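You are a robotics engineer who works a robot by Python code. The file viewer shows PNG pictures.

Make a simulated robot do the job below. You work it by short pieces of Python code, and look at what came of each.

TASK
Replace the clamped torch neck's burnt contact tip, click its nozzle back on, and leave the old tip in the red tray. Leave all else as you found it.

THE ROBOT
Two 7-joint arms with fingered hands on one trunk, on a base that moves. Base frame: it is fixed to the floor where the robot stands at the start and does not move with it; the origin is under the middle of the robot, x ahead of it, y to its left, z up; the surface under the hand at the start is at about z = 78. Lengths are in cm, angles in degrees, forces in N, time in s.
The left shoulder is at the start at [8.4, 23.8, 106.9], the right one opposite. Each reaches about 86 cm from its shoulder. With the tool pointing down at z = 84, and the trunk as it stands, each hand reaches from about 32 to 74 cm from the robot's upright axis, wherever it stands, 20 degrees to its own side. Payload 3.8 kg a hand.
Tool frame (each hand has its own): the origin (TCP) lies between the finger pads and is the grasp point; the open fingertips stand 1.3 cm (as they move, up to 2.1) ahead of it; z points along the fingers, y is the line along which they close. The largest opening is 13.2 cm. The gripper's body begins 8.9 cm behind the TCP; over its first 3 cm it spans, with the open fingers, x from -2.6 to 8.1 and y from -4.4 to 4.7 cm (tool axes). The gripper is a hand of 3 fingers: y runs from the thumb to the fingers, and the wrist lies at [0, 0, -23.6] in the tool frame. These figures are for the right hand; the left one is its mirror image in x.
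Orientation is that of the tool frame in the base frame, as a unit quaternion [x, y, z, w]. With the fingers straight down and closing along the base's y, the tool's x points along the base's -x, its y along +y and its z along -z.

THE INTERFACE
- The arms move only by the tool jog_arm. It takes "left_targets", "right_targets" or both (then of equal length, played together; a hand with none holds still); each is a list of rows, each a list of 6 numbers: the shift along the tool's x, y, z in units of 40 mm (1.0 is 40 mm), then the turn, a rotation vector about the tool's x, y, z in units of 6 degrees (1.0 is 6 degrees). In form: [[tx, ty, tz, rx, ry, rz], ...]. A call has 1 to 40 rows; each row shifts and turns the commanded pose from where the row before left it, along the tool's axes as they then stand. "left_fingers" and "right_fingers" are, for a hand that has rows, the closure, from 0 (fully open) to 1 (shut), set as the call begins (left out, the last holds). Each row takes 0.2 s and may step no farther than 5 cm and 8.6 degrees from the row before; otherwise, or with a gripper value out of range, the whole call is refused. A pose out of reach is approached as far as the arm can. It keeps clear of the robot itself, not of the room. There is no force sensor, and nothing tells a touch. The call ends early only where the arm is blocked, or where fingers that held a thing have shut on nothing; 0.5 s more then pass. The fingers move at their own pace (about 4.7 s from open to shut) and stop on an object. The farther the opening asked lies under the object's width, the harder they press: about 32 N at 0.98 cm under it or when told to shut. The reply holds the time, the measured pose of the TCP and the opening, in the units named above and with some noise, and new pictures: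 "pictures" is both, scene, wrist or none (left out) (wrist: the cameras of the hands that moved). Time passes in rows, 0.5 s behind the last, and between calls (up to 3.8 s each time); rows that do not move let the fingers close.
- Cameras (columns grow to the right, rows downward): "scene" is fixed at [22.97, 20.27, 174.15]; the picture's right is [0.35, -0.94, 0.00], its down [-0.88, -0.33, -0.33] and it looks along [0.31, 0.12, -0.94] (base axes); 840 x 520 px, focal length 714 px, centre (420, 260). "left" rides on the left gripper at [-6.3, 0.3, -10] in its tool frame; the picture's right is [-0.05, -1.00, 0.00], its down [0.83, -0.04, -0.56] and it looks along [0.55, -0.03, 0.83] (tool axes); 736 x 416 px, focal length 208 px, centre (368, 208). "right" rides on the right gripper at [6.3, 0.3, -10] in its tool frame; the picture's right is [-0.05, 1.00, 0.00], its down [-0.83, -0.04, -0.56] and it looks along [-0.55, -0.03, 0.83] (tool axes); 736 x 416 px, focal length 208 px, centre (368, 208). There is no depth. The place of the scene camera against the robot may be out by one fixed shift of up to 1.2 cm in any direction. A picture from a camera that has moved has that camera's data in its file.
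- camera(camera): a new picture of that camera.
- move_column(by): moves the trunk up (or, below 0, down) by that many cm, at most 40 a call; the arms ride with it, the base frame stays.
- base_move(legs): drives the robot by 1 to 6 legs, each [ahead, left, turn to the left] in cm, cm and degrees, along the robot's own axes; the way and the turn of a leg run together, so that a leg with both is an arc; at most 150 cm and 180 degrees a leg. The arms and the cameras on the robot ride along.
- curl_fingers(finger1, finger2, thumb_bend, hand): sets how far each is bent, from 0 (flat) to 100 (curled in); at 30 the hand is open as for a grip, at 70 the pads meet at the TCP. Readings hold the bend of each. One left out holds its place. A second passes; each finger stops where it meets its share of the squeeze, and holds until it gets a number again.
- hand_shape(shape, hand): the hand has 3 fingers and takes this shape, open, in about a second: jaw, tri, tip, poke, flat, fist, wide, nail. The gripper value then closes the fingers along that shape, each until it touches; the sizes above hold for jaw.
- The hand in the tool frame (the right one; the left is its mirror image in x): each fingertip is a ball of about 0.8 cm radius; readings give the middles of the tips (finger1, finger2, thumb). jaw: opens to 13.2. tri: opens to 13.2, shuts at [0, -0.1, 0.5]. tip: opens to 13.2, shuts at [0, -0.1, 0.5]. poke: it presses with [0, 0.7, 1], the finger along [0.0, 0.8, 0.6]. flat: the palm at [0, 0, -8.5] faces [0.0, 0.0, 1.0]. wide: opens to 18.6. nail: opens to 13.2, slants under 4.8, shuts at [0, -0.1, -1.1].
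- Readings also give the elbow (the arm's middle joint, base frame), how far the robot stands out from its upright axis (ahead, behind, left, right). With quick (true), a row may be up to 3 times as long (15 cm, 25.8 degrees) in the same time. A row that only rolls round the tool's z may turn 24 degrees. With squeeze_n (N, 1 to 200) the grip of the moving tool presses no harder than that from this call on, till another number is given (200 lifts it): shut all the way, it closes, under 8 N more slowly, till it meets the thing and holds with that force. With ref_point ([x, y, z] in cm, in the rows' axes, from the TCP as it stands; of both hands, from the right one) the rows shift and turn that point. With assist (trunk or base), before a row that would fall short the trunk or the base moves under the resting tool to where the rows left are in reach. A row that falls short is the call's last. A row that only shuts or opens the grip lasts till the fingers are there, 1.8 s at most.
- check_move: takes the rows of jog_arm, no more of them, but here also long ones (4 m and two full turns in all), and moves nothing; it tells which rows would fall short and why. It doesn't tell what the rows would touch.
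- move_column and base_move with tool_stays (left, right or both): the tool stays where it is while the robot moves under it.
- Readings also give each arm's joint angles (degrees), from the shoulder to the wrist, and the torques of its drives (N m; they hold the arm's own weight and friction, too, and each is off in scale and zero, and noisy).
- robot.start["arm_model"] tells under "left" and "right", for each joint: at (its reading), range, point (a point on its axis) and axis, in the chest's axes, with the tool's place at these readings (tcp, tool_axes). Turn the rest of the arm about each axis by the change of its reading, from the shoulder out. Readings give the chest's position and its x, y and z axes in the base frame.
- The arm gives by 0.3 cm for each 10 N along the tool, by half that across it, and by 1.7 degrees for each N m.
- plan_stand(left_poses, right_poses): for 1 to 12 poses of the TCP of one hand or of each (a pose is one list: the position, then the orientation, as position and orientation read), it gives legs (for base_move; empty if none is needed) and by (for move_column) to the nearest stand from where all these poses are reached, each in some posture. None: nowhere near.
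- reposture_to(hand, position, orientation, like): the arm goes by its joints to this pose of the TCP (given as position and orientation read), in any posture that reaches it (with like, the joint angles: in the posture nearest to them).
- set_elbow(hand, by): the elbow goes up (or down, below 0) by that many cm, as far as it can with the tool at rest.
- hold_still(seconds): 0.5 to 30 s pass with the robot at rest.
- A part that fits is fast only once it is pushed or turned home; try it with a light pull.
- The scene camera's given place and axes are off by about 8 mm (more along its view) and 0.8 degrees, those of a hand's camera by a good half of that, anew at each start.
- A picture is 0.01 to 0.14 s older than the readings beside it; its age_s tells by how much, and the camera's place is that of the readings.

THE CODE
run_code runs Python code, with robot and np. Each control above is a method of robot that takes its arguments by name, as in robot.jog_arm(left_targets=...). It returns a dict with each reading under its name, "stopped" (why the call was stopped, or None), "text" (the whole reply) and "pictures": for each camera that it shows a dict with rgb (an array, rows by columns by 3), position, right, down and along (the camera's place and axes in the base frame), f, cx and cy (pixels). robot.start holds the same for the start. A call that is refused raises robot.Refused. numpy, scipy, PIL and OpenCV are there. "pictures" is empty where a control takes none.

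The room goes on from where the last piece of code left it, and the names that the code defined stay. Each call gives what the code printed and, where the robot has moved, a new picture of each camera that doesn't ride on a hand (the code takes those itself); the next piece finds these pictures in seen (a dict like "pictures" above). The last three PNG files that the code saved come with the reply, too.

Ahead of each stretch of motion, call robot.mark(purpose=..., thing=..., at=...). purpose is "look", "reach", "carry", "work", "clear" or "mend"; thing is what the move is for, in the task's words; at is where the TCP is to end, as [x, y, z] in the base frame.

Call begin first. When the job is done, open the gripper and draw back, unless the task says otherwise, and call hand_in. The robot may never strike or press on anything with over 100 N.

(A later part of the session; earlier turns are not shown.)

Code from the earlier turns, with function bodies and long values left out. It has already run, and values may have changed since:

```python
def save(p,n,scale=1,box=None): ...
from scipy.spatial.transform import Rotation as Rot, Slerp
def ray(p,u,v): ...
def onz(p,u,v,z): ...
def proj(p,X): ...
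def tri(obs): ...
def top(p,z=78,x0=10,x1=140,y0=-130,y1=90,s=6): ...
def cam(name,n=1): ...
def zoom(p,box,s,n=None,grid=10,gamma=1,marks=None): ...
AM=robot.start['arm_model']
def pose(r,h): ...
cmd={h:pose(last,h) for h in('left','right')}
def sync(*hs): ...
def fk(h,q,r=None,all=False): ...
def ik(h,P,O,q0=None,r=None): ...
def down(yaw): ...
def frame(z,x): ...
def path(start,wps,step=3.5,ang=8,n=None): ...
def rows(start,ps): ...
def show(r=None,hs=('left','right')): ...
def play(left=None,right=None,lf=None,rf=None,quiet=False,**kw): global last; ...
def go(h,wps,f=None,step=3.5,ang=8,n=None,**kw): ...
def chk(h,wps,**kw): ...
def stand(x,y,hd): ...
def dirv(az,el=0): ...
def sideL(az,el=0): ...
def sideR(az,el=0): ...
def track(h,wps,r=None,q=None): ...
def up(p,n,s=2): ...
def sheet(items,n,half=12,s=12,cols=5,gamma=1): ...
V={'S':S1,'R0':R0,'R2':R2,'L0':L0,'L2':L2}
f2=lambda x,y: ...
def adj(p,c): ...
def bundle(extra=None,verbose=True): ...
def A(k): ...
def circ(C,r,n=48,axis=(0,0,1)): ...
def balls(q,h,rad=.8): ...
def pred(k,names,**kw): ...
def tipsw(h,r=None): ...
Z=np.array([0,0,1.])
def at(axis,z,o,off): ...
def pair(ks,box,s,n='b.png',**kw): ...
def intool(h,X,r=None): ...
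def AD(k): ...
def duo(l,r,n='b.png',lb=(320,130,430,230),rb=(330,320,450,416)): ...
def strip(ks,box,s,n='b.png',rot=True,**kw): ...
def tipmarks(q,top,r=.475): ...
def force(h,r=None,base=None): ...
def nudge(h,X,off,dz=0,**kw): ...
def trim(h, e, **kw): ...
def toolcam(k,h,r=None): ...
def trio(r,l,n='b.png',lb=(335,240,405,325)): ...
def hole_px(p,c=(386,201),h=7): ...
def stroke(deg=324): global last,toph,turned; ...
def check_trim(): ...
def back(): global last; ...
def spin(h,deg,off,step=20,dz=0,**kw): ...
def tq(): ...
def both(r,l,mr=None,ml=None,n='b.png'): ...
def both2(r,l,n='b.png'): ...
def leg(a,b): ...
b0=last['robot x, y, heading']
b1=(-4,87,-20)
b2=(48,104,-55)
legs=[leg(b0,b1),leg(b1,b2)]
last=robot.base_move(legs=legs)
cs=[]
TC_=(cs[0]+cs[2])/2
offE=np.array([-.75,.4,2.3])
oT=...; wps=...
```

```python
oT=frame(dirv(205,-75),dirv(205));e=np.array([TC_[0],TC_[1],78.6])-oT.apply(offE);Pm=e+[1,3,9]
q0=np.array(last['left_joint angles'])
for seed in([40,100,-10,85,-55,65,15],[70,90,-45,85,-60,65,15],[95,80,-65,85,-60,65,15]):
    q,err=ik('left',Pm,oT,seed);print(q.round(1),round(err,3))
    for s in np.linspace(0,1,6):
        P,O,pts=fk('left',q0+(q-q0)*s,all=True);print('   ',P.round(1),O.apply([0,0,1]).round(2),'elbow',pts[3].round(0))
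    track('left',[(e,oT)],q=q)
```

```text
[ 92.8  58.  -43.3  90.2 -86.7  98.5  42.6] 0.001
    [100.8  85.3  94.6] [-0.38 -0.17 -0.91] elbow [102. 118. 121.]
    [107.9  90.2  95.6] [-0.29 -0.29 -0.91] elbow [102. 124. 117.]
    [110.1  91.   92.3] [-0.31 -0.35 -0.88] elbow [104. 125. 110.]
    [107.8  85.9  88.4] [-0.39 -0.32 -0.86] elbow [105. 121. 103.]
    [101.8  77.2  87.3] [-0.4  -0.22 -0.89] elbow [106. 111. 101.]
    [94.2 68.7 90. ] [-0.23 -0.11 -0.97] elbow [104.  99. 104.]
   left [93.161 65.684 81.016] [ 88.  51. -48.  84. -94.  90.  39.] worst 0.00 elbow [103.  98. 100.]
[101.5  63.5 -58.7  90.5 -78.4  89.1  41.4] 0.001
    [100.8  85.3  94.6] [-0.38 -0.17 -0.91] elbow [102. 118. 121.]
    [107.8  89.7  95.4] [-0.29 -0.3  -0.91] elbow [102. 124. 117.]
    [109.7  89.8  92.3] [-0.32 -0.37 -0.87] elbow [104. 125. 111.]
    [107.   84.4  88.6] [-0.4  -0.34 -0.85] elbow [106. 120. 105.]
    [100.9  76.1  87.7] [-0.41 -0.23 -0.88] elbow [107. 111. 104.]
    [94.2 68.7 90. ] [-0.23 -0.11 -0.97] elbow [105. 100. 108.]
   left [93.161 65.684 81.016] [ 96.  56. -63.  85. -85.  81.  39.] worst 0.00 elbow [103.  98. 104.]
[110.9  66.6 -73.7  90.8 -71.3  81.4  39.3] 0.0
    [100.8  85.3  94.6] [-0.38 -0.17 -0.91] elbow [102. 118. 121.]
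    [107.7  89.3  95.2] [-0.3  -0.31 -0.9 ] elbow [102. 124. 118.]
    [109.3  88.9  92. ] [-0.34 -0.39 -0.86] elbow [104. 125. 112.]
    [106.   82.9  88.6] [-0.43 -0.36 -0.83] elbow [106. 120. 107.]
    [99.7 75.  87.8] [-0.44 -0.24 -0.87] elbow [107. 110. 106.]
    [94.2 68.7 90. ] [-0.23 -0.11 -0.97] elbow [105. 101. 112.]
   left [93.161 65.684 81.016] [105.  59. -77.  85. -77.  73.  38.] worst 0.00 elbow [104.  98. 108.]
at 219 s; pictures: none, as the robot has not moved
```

```python
robot.mark(purpose='carry',thing='old tip',at=[float(x) for x in e])
last=robot.reposture_to(hand='left',position=[float(x) for x in Pm],orientation=[float(x) for x in oT.as_quat()],like=[101.5,63.5,-58.7,90.5,-78.4,89.1,41.4])
cmd['left']=(Pm,oT);show()
V['L67']=cam('left',4);V['R80']=cam('right',4);up(V['L67'],'L.png');chk('left',[(e+[0,0,3],oT),(e,oT)])
```

```text
Traceback (most recent call last):
  File "code93", line 2, in <module>
    last=robot.reposture_to(hand='left',position=[float(x) for x in Pm],orientation=[float(x) for x in oT.as_quat()],like=[101.5,63.5,-58.7,90.5,-78.4,89.1,41.4])
Refused: it found no way there; nothing moved
at 219 s; pictures: scene
```

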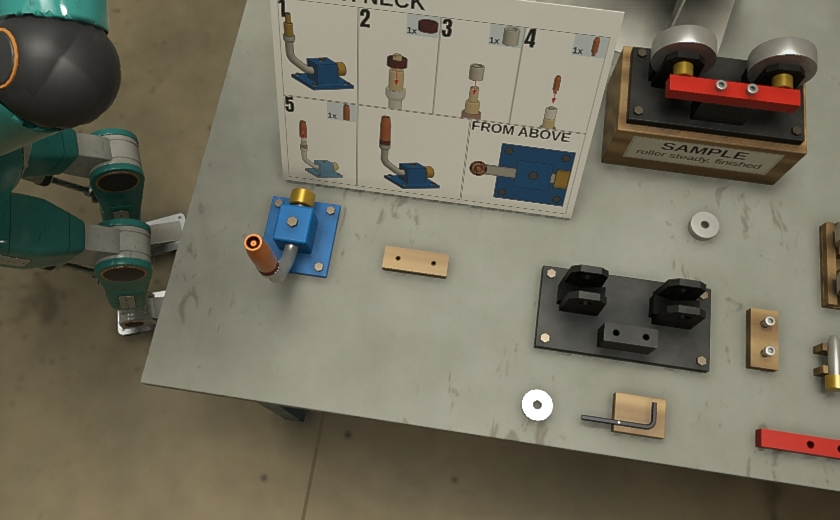

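```python
def manifold(h,P,O,q,sgn,n=14,st=14):
    rg=np.array(AM[h]['range']);prev=None
    for i in range(n):
        J=np.zeros((6,7));p0,o0=fk(h,q)
        for j in range(7):
            d=q.copy();d[j]+=.1;p1,o1=fk(h,d);J[:,j]=np.r_[p1-p0,np.degrees((o1*o0.inv()).as_rotvec())]
        v=np.linalg.svd(J)[2][-1];v=v*np.sign(v[0])*sgn if prev is None else v*np.sign(v@prev);prev=v
        q,er=ik(h,P,O,q+st*v);print(q.round(0),round(er,2),fk(h,q,all=True)[2][3].round(1))
        if np.any(q<rg[:,0]+.5) or np.any(q>rg[:,1]-.5):break
sync('left');manifold('left',*cmd['left'],q0.copy(),1,18);print();manifold('left',*cmd['left'],q0.copy(),-1)
```

```text
[-13. 127.  34.  97. -36.  72.   6.] 0.0 [101.5 117.5 122. ]
[ -7. 130.  25.  97. -31.  69.   2.] 0.0 [100.6 116.8 123.7]
[ -2. 135.  16.  98. -25.  67.  -3.] 0.0 [ 99.4 115.8 125.6]
[  0. 140.   8.  98. -17.  65.  -9.] 0.0 [ 97.9 114.3 127.5]
[  1. 146.   2.  98.  -9.  63. -16.] 0.0 [ 96.2 112.5 129.3]
[  1. 147.   1.  98.  -8.  63. -17.] 0.0 [ 96.  112.2 129.5]

[-29. 123.  55.  96. -43.  75.  11.] 0.0 [102.6 118.2 119.5]
[-38. 122.  65.  96. -45.  77.  12.] 0.0 [102.9 118.4 118.6]
[-47. 121.  76.  96. -48.  78.  14.] 0.0 [103.2 118.5 117.7]
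[-56. 121.  86.  96. -50.  80.  15.] 0.0 [103.4 118.6 116.9]
[-65. 121.  96.  96. -52.  81.  16.] 0.0 [103.6 118.7 116.2]
[-66. 121.  97.  96. -52.  81.  16.] 0.0 [103.6 118.7 116.1]
at 219 s; pictures: none, as the robot has not moved
```

```python
b0=last['robot x, y, heading'];b1=(51.6,102.6,-74.5)
oT=Rot.from_euler('z',b1[2]-b0[2],degrees=True)*cmd['left'][1]
e=np.array([TC_[0],TC_[1],78.6])-oT.apply(offE)
e_now=Rot.from_euler('z',b0[2]-b1[2],degrees=True).apply(e-[b1[0],b1[1],0])+[b0[0],b0[1],0];print(e,e_now)
t=robot.check_move(left_targets=rows(cmd['left'],path(cmd['left'],[(e_now,None)])))['text'];print(t)
if t.startswith('every row'):
    robot.mark(purpose='carry',thing='old tip',at=[float(x) for x in e])
    last=robot.base_move(legs=[leg(b0,b1)]);sync();show()
    V['L67']=cam('left',4);V['R80']=cam('right',4);up(V['L67'],'L.png');up(V['R80'],'R.png')
```

```text
[93.433 65.726 81.002] [101.711  84.365  81.002]
every row is in reach
left fingertips at the last pose, as now bent (base frame): [[102.1, 85.9, 80.2], [99.8, 85.4, 81.0], [101.8, 83.9, 80.7]]
t 220.1 stopped None chest [52.72, 98.43, 107.35] base [51.82, 102.29, -74.7]
left [93.04 66.88 94.62] err [0. 0. 0.] rot err [0. 0. 0.] gap 0.52 bend [69.0, 64.0, 72.0]
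   tips [[-1.25, 1.19, 0.28], [1.16, 1.67, 0.47], [0.0, -0.53, 0.22]] 
   q [-20.9, 124.5, 44.7, 96.8, -39.7, 73.6, 8.8] tau [9.41, 4.55, 5.91, -2.4, 0.28, -0.2, -0.02] elbow [104.99, 97.2, 120.95]
right [ 58.17  66.93 111.02] err [0. 0. 0.] rot err [0. 0. 0.] gap 13.13 bend [30.0, 30.0, 30.0]
   tips [[1.16, 7.38, 0.56], [-1.23, 7.38, 0.52], [0.03, -7.6, 0.36]] 
   q [142.8, 51.3, -65.5, 104.8, 125.4, -103.7, 3.3] tau [11.75, 2.29, 5.46, -3.03, 0.12, -0.12, -0.12] elbow [30.36, 59.9, 125.78]
at 220 s; pictures: scene, L.png, R.png
```

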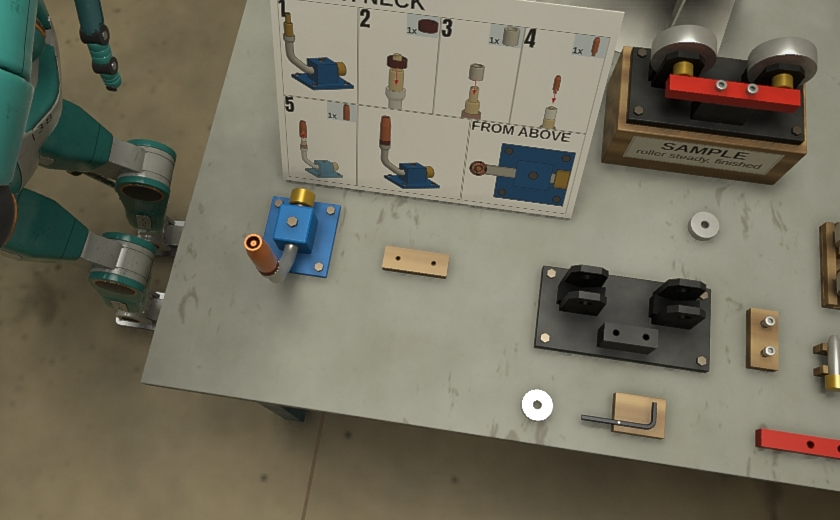

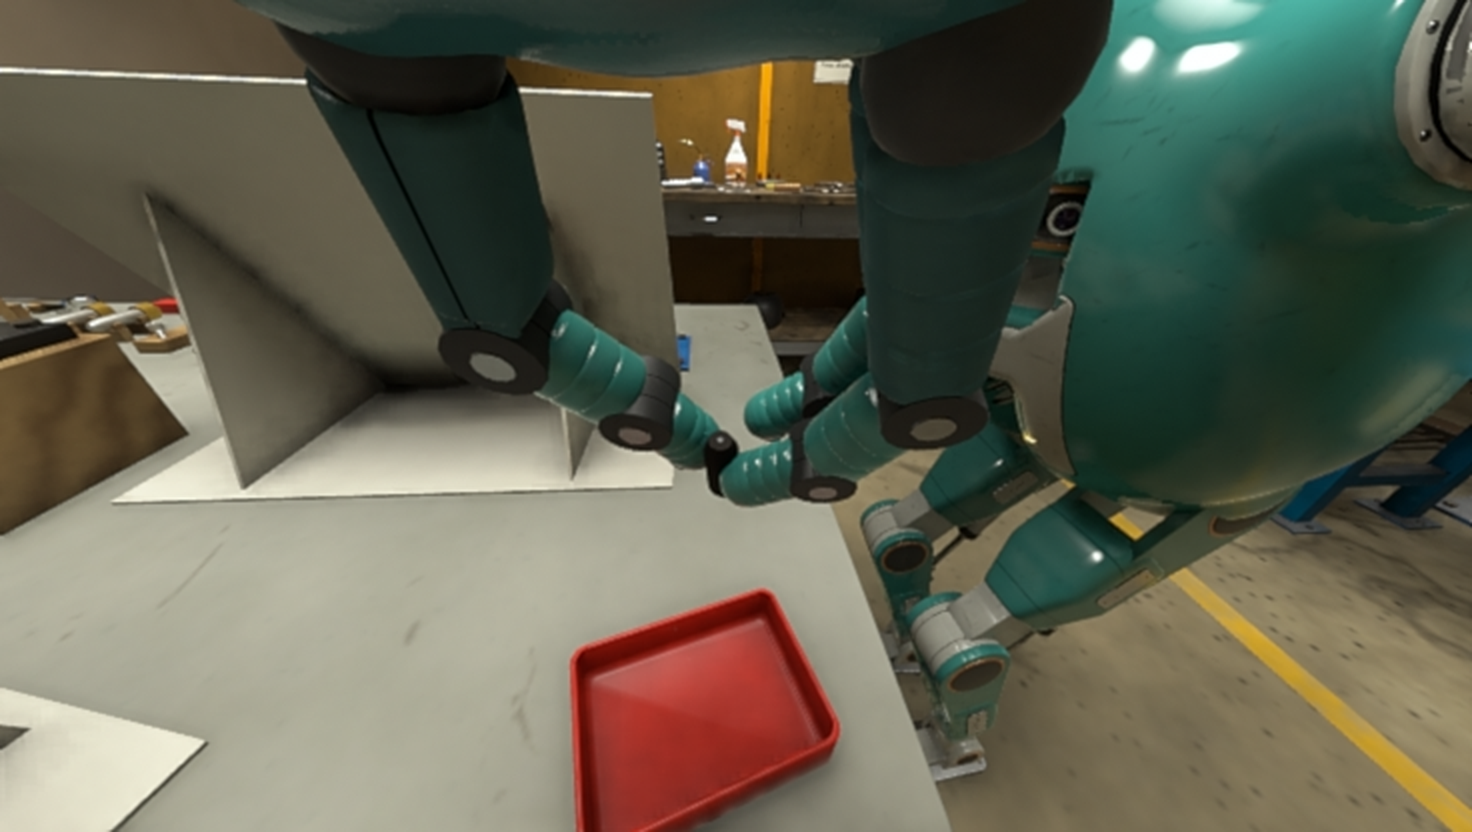

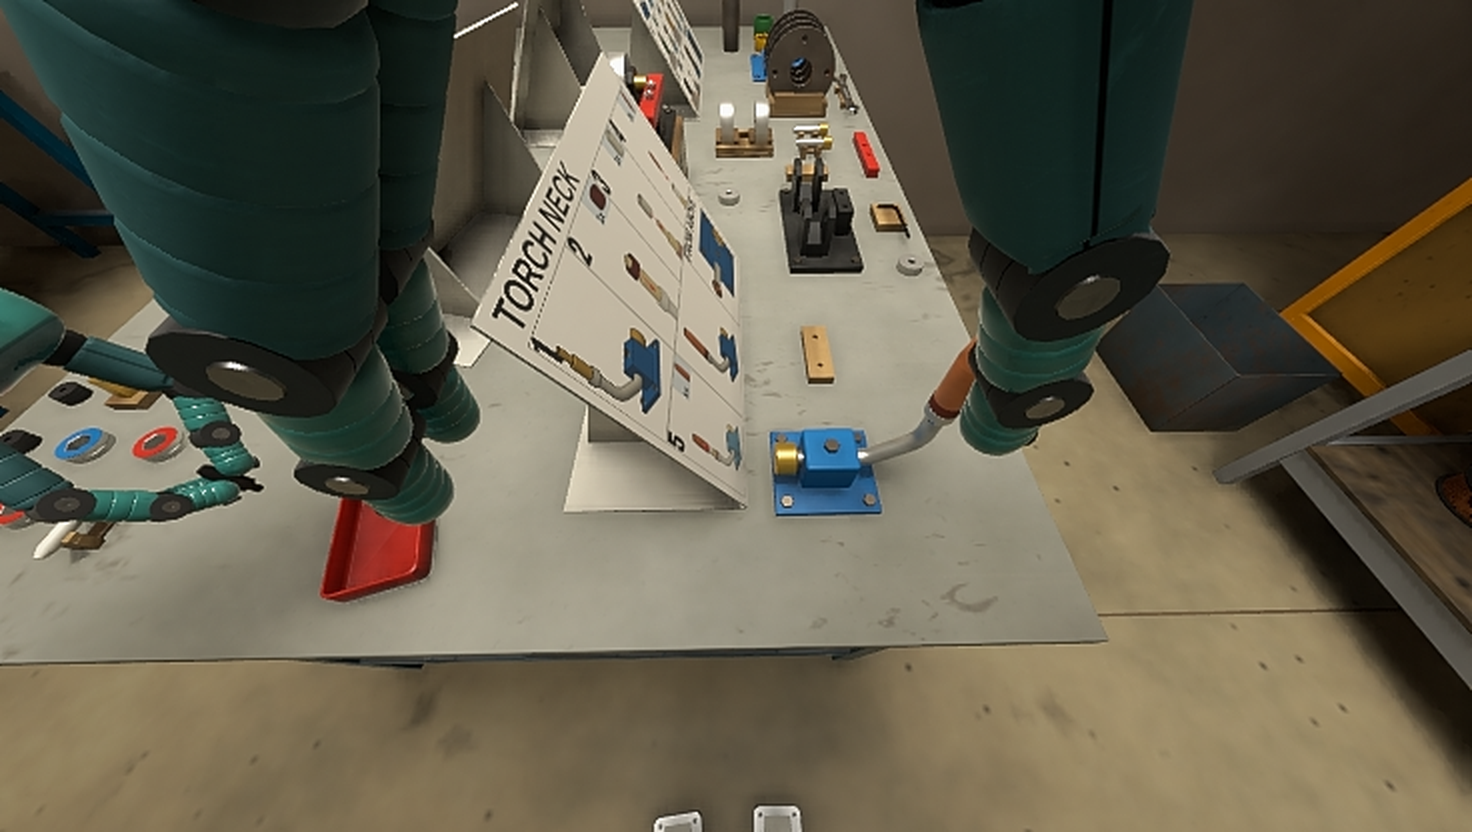

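```python
c=(onz(A('L67'),*f2(573,655),80.5)+onz(A('L67'),*f2(837,738),80.5))/2;print(c)
oT=cmd['left'][1];e=np.array([c[0],c[1],78.75])-oT.apply(offE)+.7*dirv(209)
robot.mark(purpose='carry',thing='old tip',at=[float(x) for x in e])
go('left',[(e+3*Z,oT),(e,oT)],n=[4,3])
V['L68']=cam('left',4);V['R81']=cam('right',4);up(V['L68'],'L.png');zoom(V['R81'],(500,95,680,215),7,grid=0).rotate(180).save('b.png')
```

```text
[93.258 66.068 80.5  ]
t 222.3 stopped None chest [52.6, 98.42, 107.38] base [51.83, 102.27, -74.8]
left [93.01 65.32 81.16] err [ 0.044 -0.035  0.008] rot err [0. 0. 0.] gap 0.52 bend [69.0, 64.0, 72.0]
   tips [[-1.25, 1.19, 0.28], [1.16, 1.67, 0.47], [0.0, -0.53, 0.22]] 
   q [-40.2, 134.2, 40.9, 94.5, -33.7, 52.9, -4.3] tau [11.04, 0.57, 4.97, -2.3, 0.26, 0.01, -0.01] elbow [104.0, 91.52, 119.0]
at 222 s; pictures: scene, L.png, b.png
```

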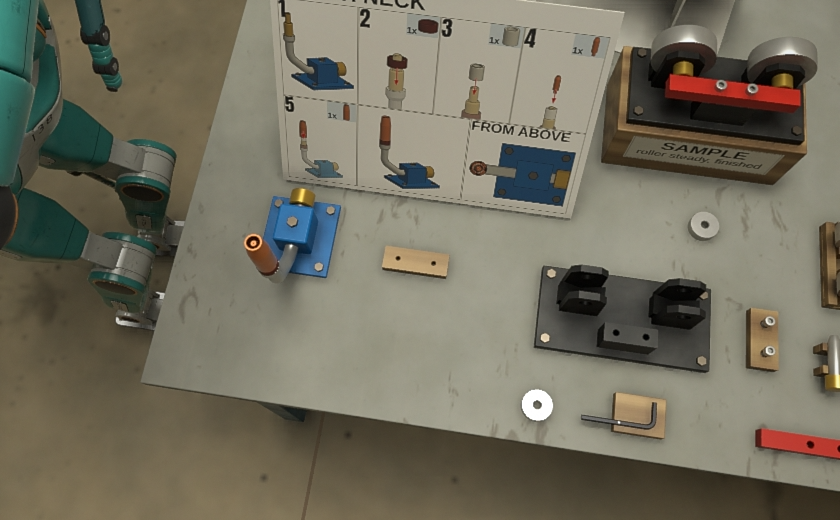

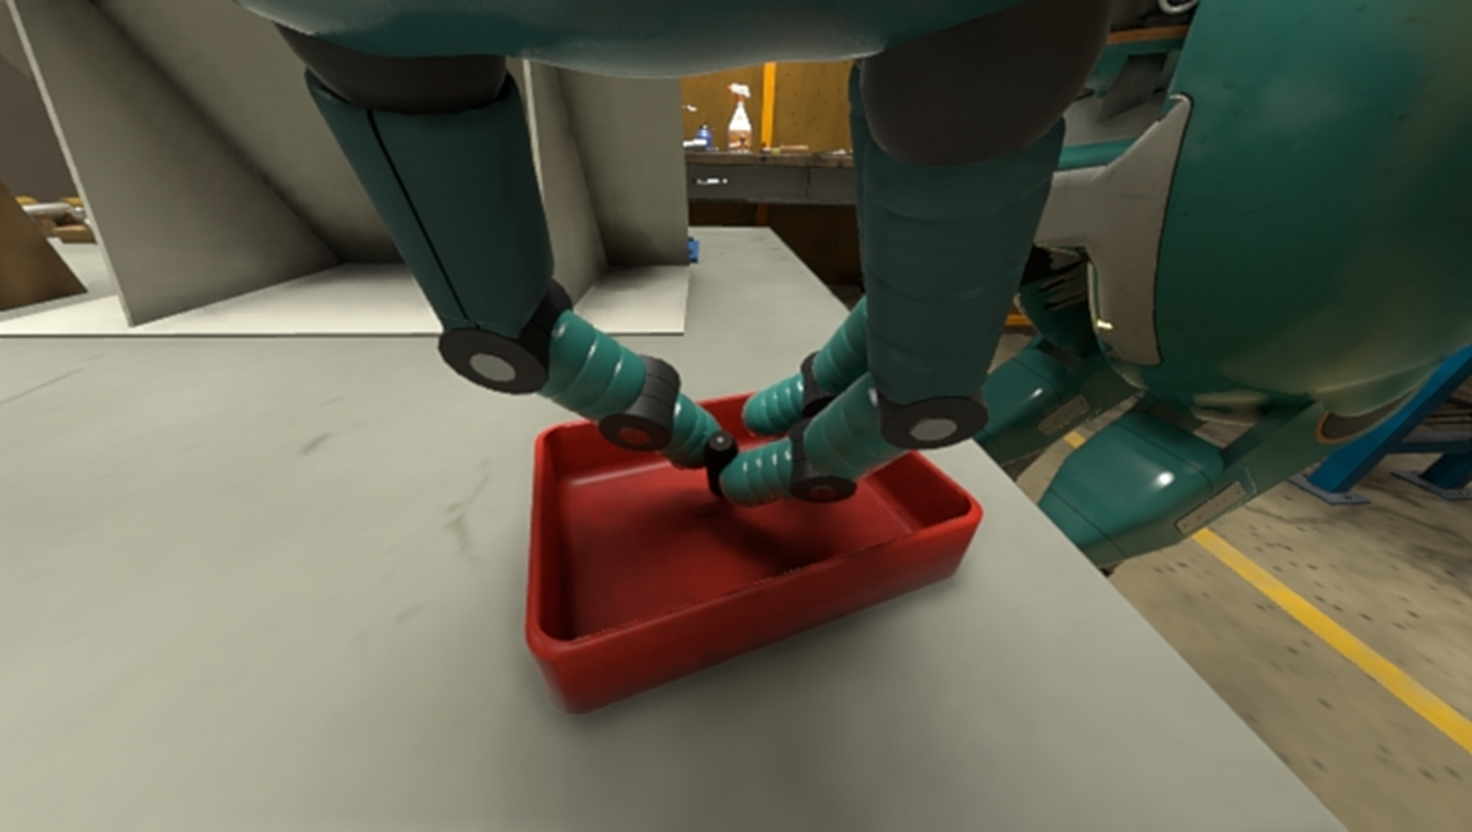

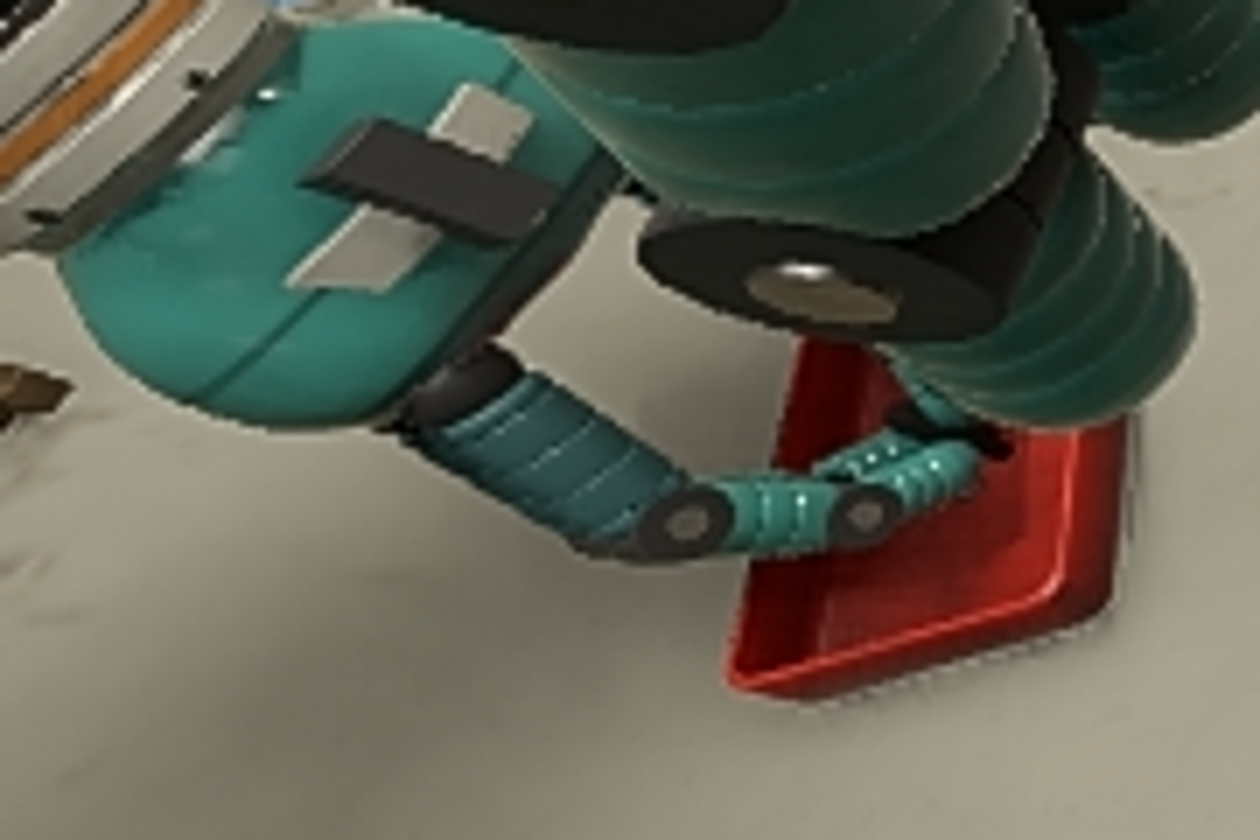

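```python
robot.mark(purpose='clear', thing='old tip', at=[93,65.3,95])
last=robot.curl_fingers(finger1=64,thumb_bend=65,hand='left')
print(last['text'][:900])
p,o=cmd['left']
print(p)
go('left',[(p+4*Z,o)])
up(cam('left',3),'L1.png')
```

```text
time: 223.4
left_position: [93.02, 65.26, 81.15]
left_orientation: [-0.049, 0.976, -0.01, -0.214]
left_finger_gap: 2.33
left_shape: fingers
left_bend: [64.0, 64.0, 65.0]
left_fingertips: [[-1.21, 1.91, 0.51], [1.16, 1.67, 0.47], [0.05, -1.78, 0.43]]
left_joint angles: [-40.2, 134.0, 40.9, 94.4, -33.7, 53.0, -4.4]
left_joint torques: [10.33, 1.18, 4.9, -2.47, 0.28, -0.01, -0.02]
left_elbow: [104.11, 91.63, 118.33]
right_position: [58.23, 66.87, 110.78]
right_orientation: [0.611, 0.792, 0.0, 0.0]
right_finger_gap: 13.13
right_shape: jaw
right_bend: [30.0, 30.0, 30.0]
right_fingertips: [[1.16, 7.38, 0.56], [-1.23, 7.38, 0.52], [0.03, -7.6, 0.36]]
right_joint angles: [142.8, 51.3, -65.5, 104.8, 125.4, -103.7, 3.3]
right_joint torques: [11.45, 2.54, 5.84, -3.08, 0.16, -0.07, -0.11]
right_elbow: [30.36, 59.9, 125.78]
trunk travel left (down, up): [-37.4, 10.7]
robot x, y, heading: [51.83, 102.
[92.966 65.355 81.152]
t 224.3 stopped None chest [52.67, 98.38, 107.51] base [51.83, 102.27, -74.8]
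left [92.97 65.3  84.95] err [ 0.004 -0.055 -0.202] rot err [0. 0. 0.] gap 2.25 bend [64.0, 64.0, 65.0]
   tips [[-1.21, 1.79, 0.51], [1.16, 1.67, 0.47], [0.05, -1.78, 0.43]] 
   q [-35.4, 131.0, 42.6, 95.5, -36.6, 58.6, 0.0] tau [9.48, 2.45, 5.35, -2.77, 0.37, 0.05, -0.09] elbow [104.1, 93.08, 119.21]
at 224 s; pictures: scene, L1.png
```

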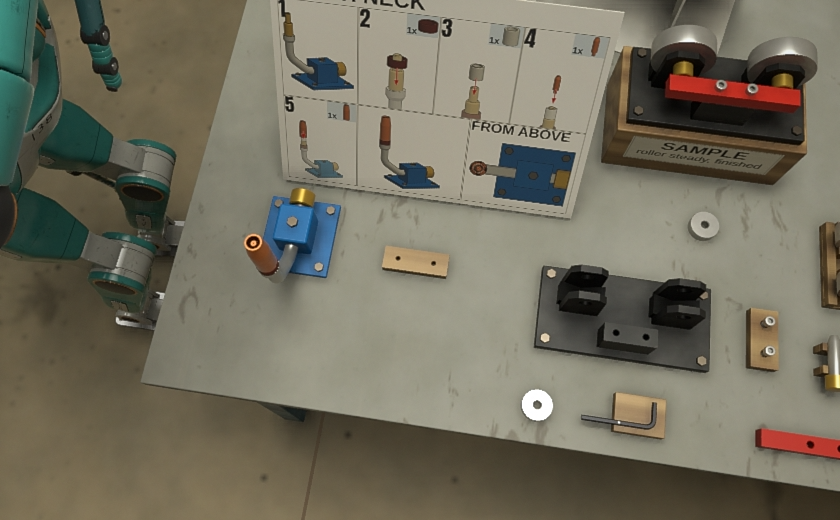

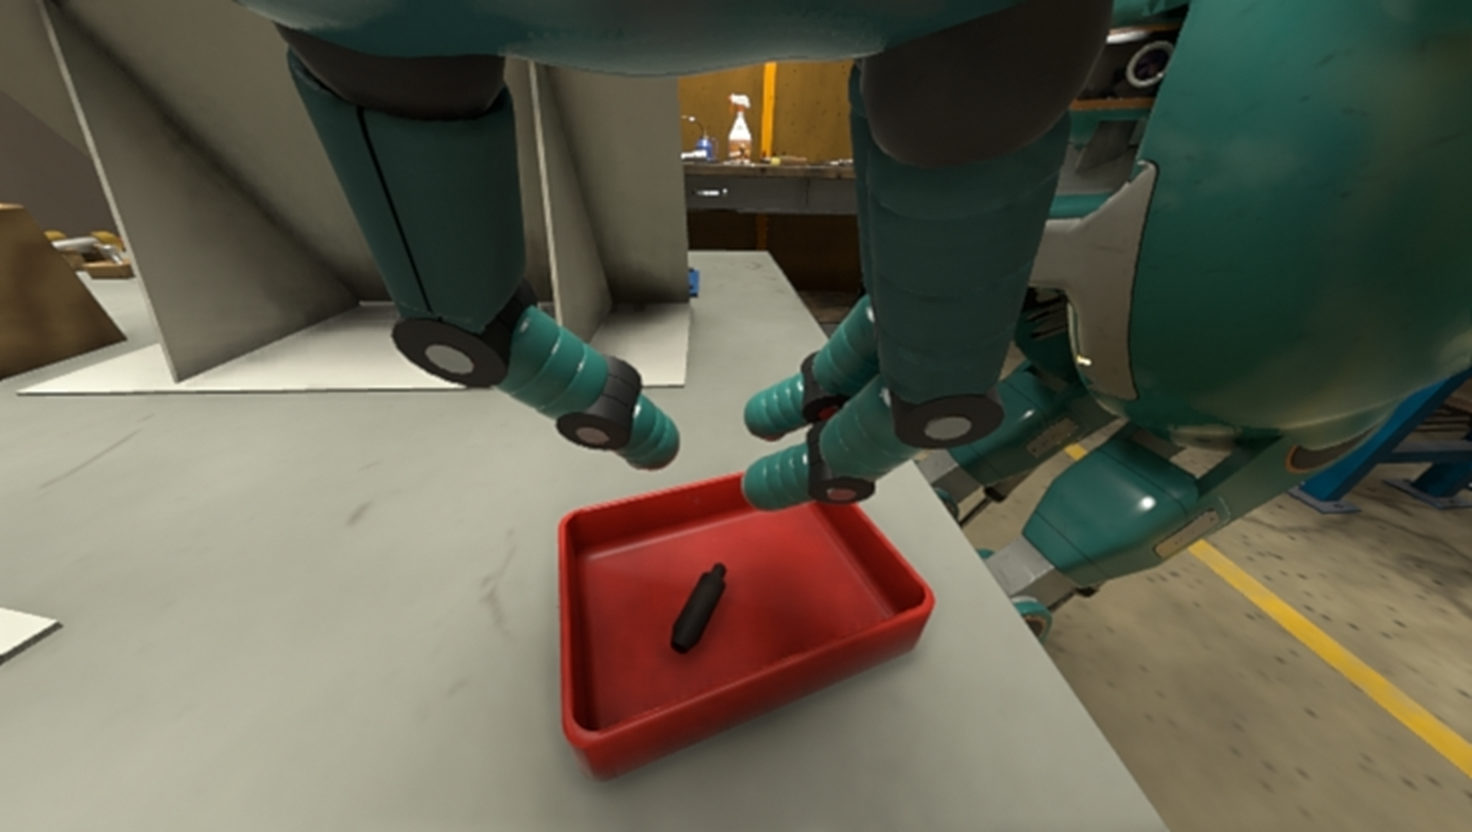

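```python
go('left',[(p+14*Z,o)],f=0,n=[8])
up(cam('left',4),'L.png')
from PIL import Image
a=robot.start['pictures']['scene']['rgb']
b=cam('scene',4)['rgb']
im=np.vstack([np.asarray(a).astype(np.uint8),np.asarray(b).astype(np.uint8)])
Image.fromarray(im).save('cmp.png')
c=np.hstack([np.asarray(a).astype(np.uint8)[170:310,220:470],np.asarray(b).astype(np.uint8)[170:310,220:470]])
Image.fromarray(c).resize((c.shape[1]*3,c.shape[0]*3),Image.LANCZOS).save('cmp2.png')
```

```text
t 226.2 stopped None chest [52.66, 98.39, 107.51] base [51.83, 102.27, -74.8]
left [93.1  65.33 95.2 ] err [ 0.134 -0.025  0.048] rot err [-0.112 -0.006  0.025] gap 13.14 bend [30.0, 30.0, 30.0]
   tips [[-1.19, 7.34, 0.49], [1.3, 7.37, 0.6], [0.0, -7.63, 0.48]] 
   q [-21.2, 127.9, 43.6, 93.4, -36.8, 73.4, 6.9] tau [9.95, 4.27, 5.65, -2.6, 0.3, -0.15, 0.0] elbow [104.02, 95.66, 121.64]
at 226 s; pictures: scene, L.png, cmp.png, cmp2.png
```

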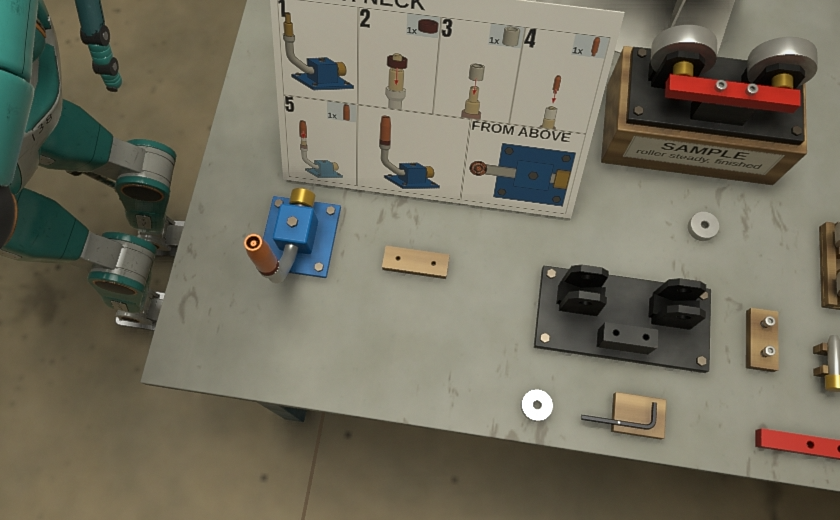

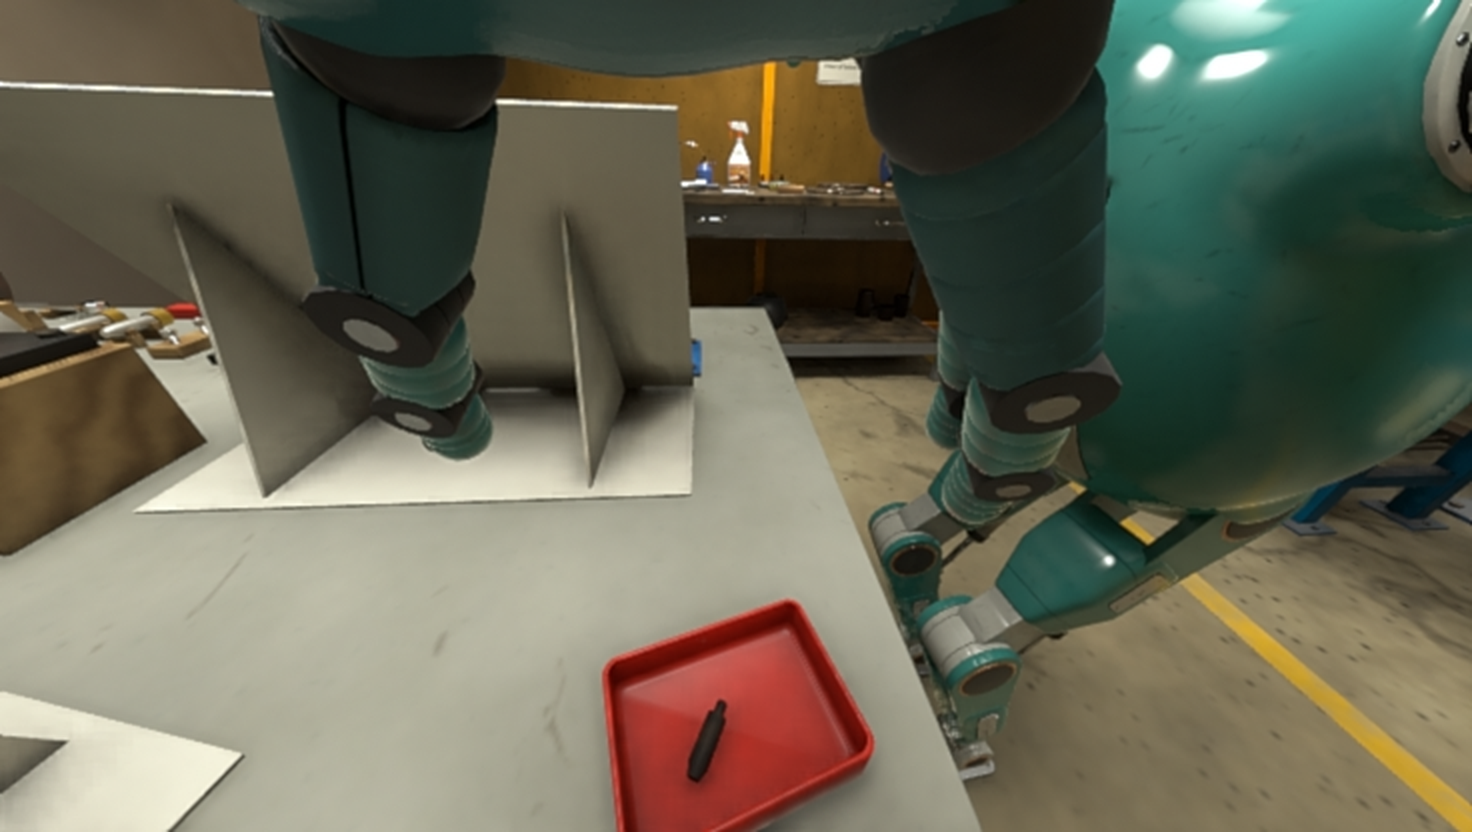

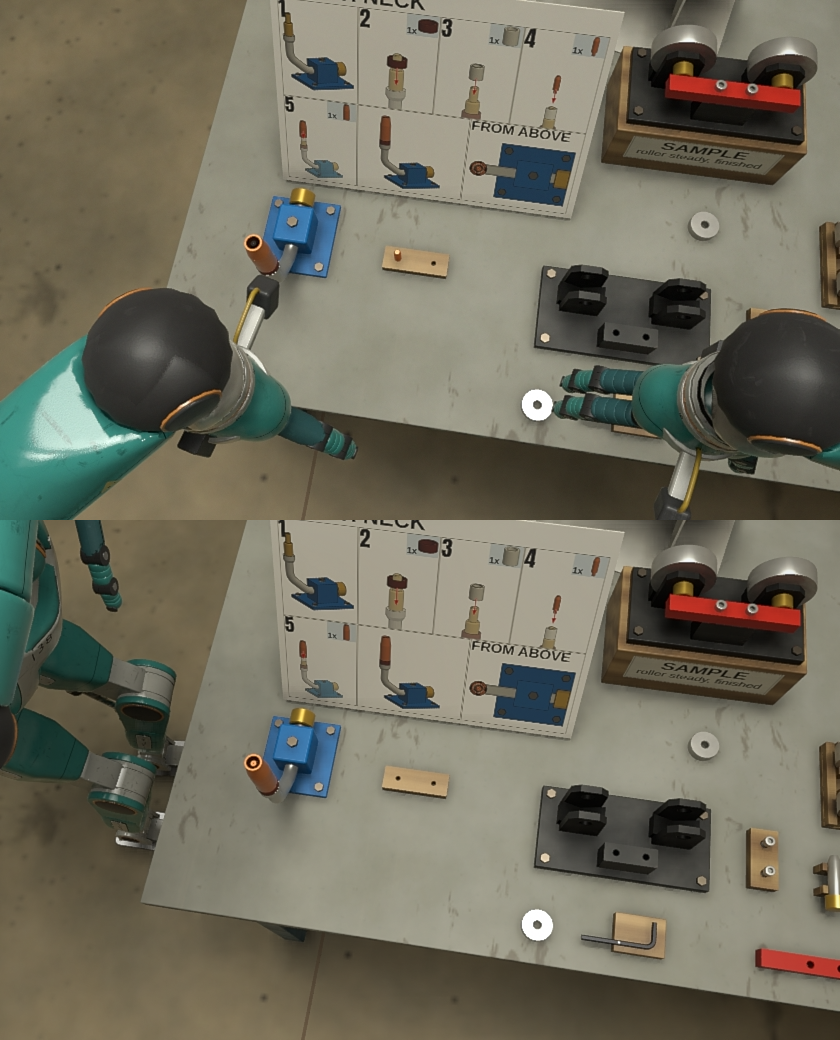

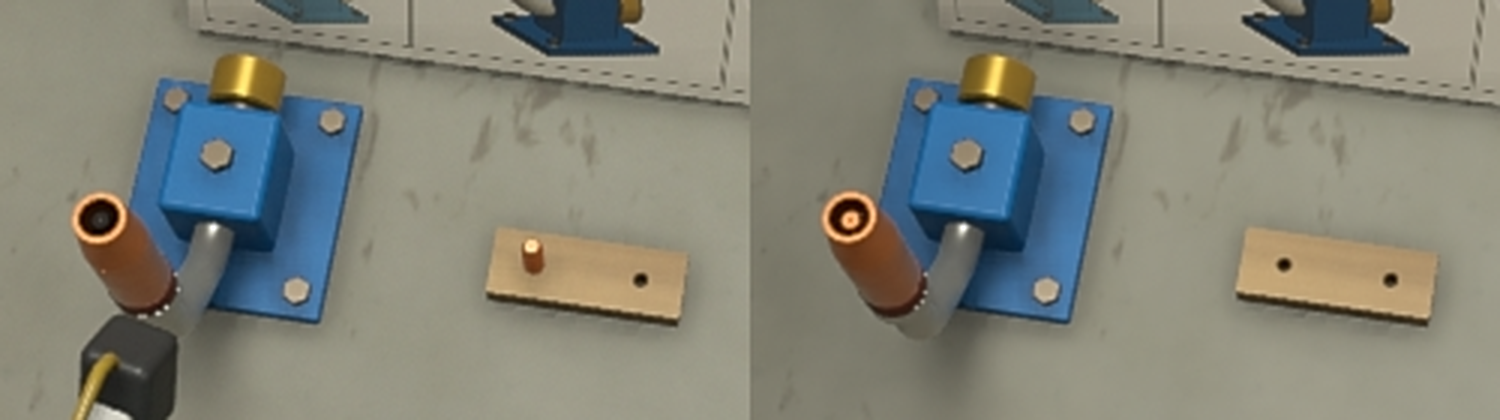

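Request:
hand_in()

```text
Handed in.
```

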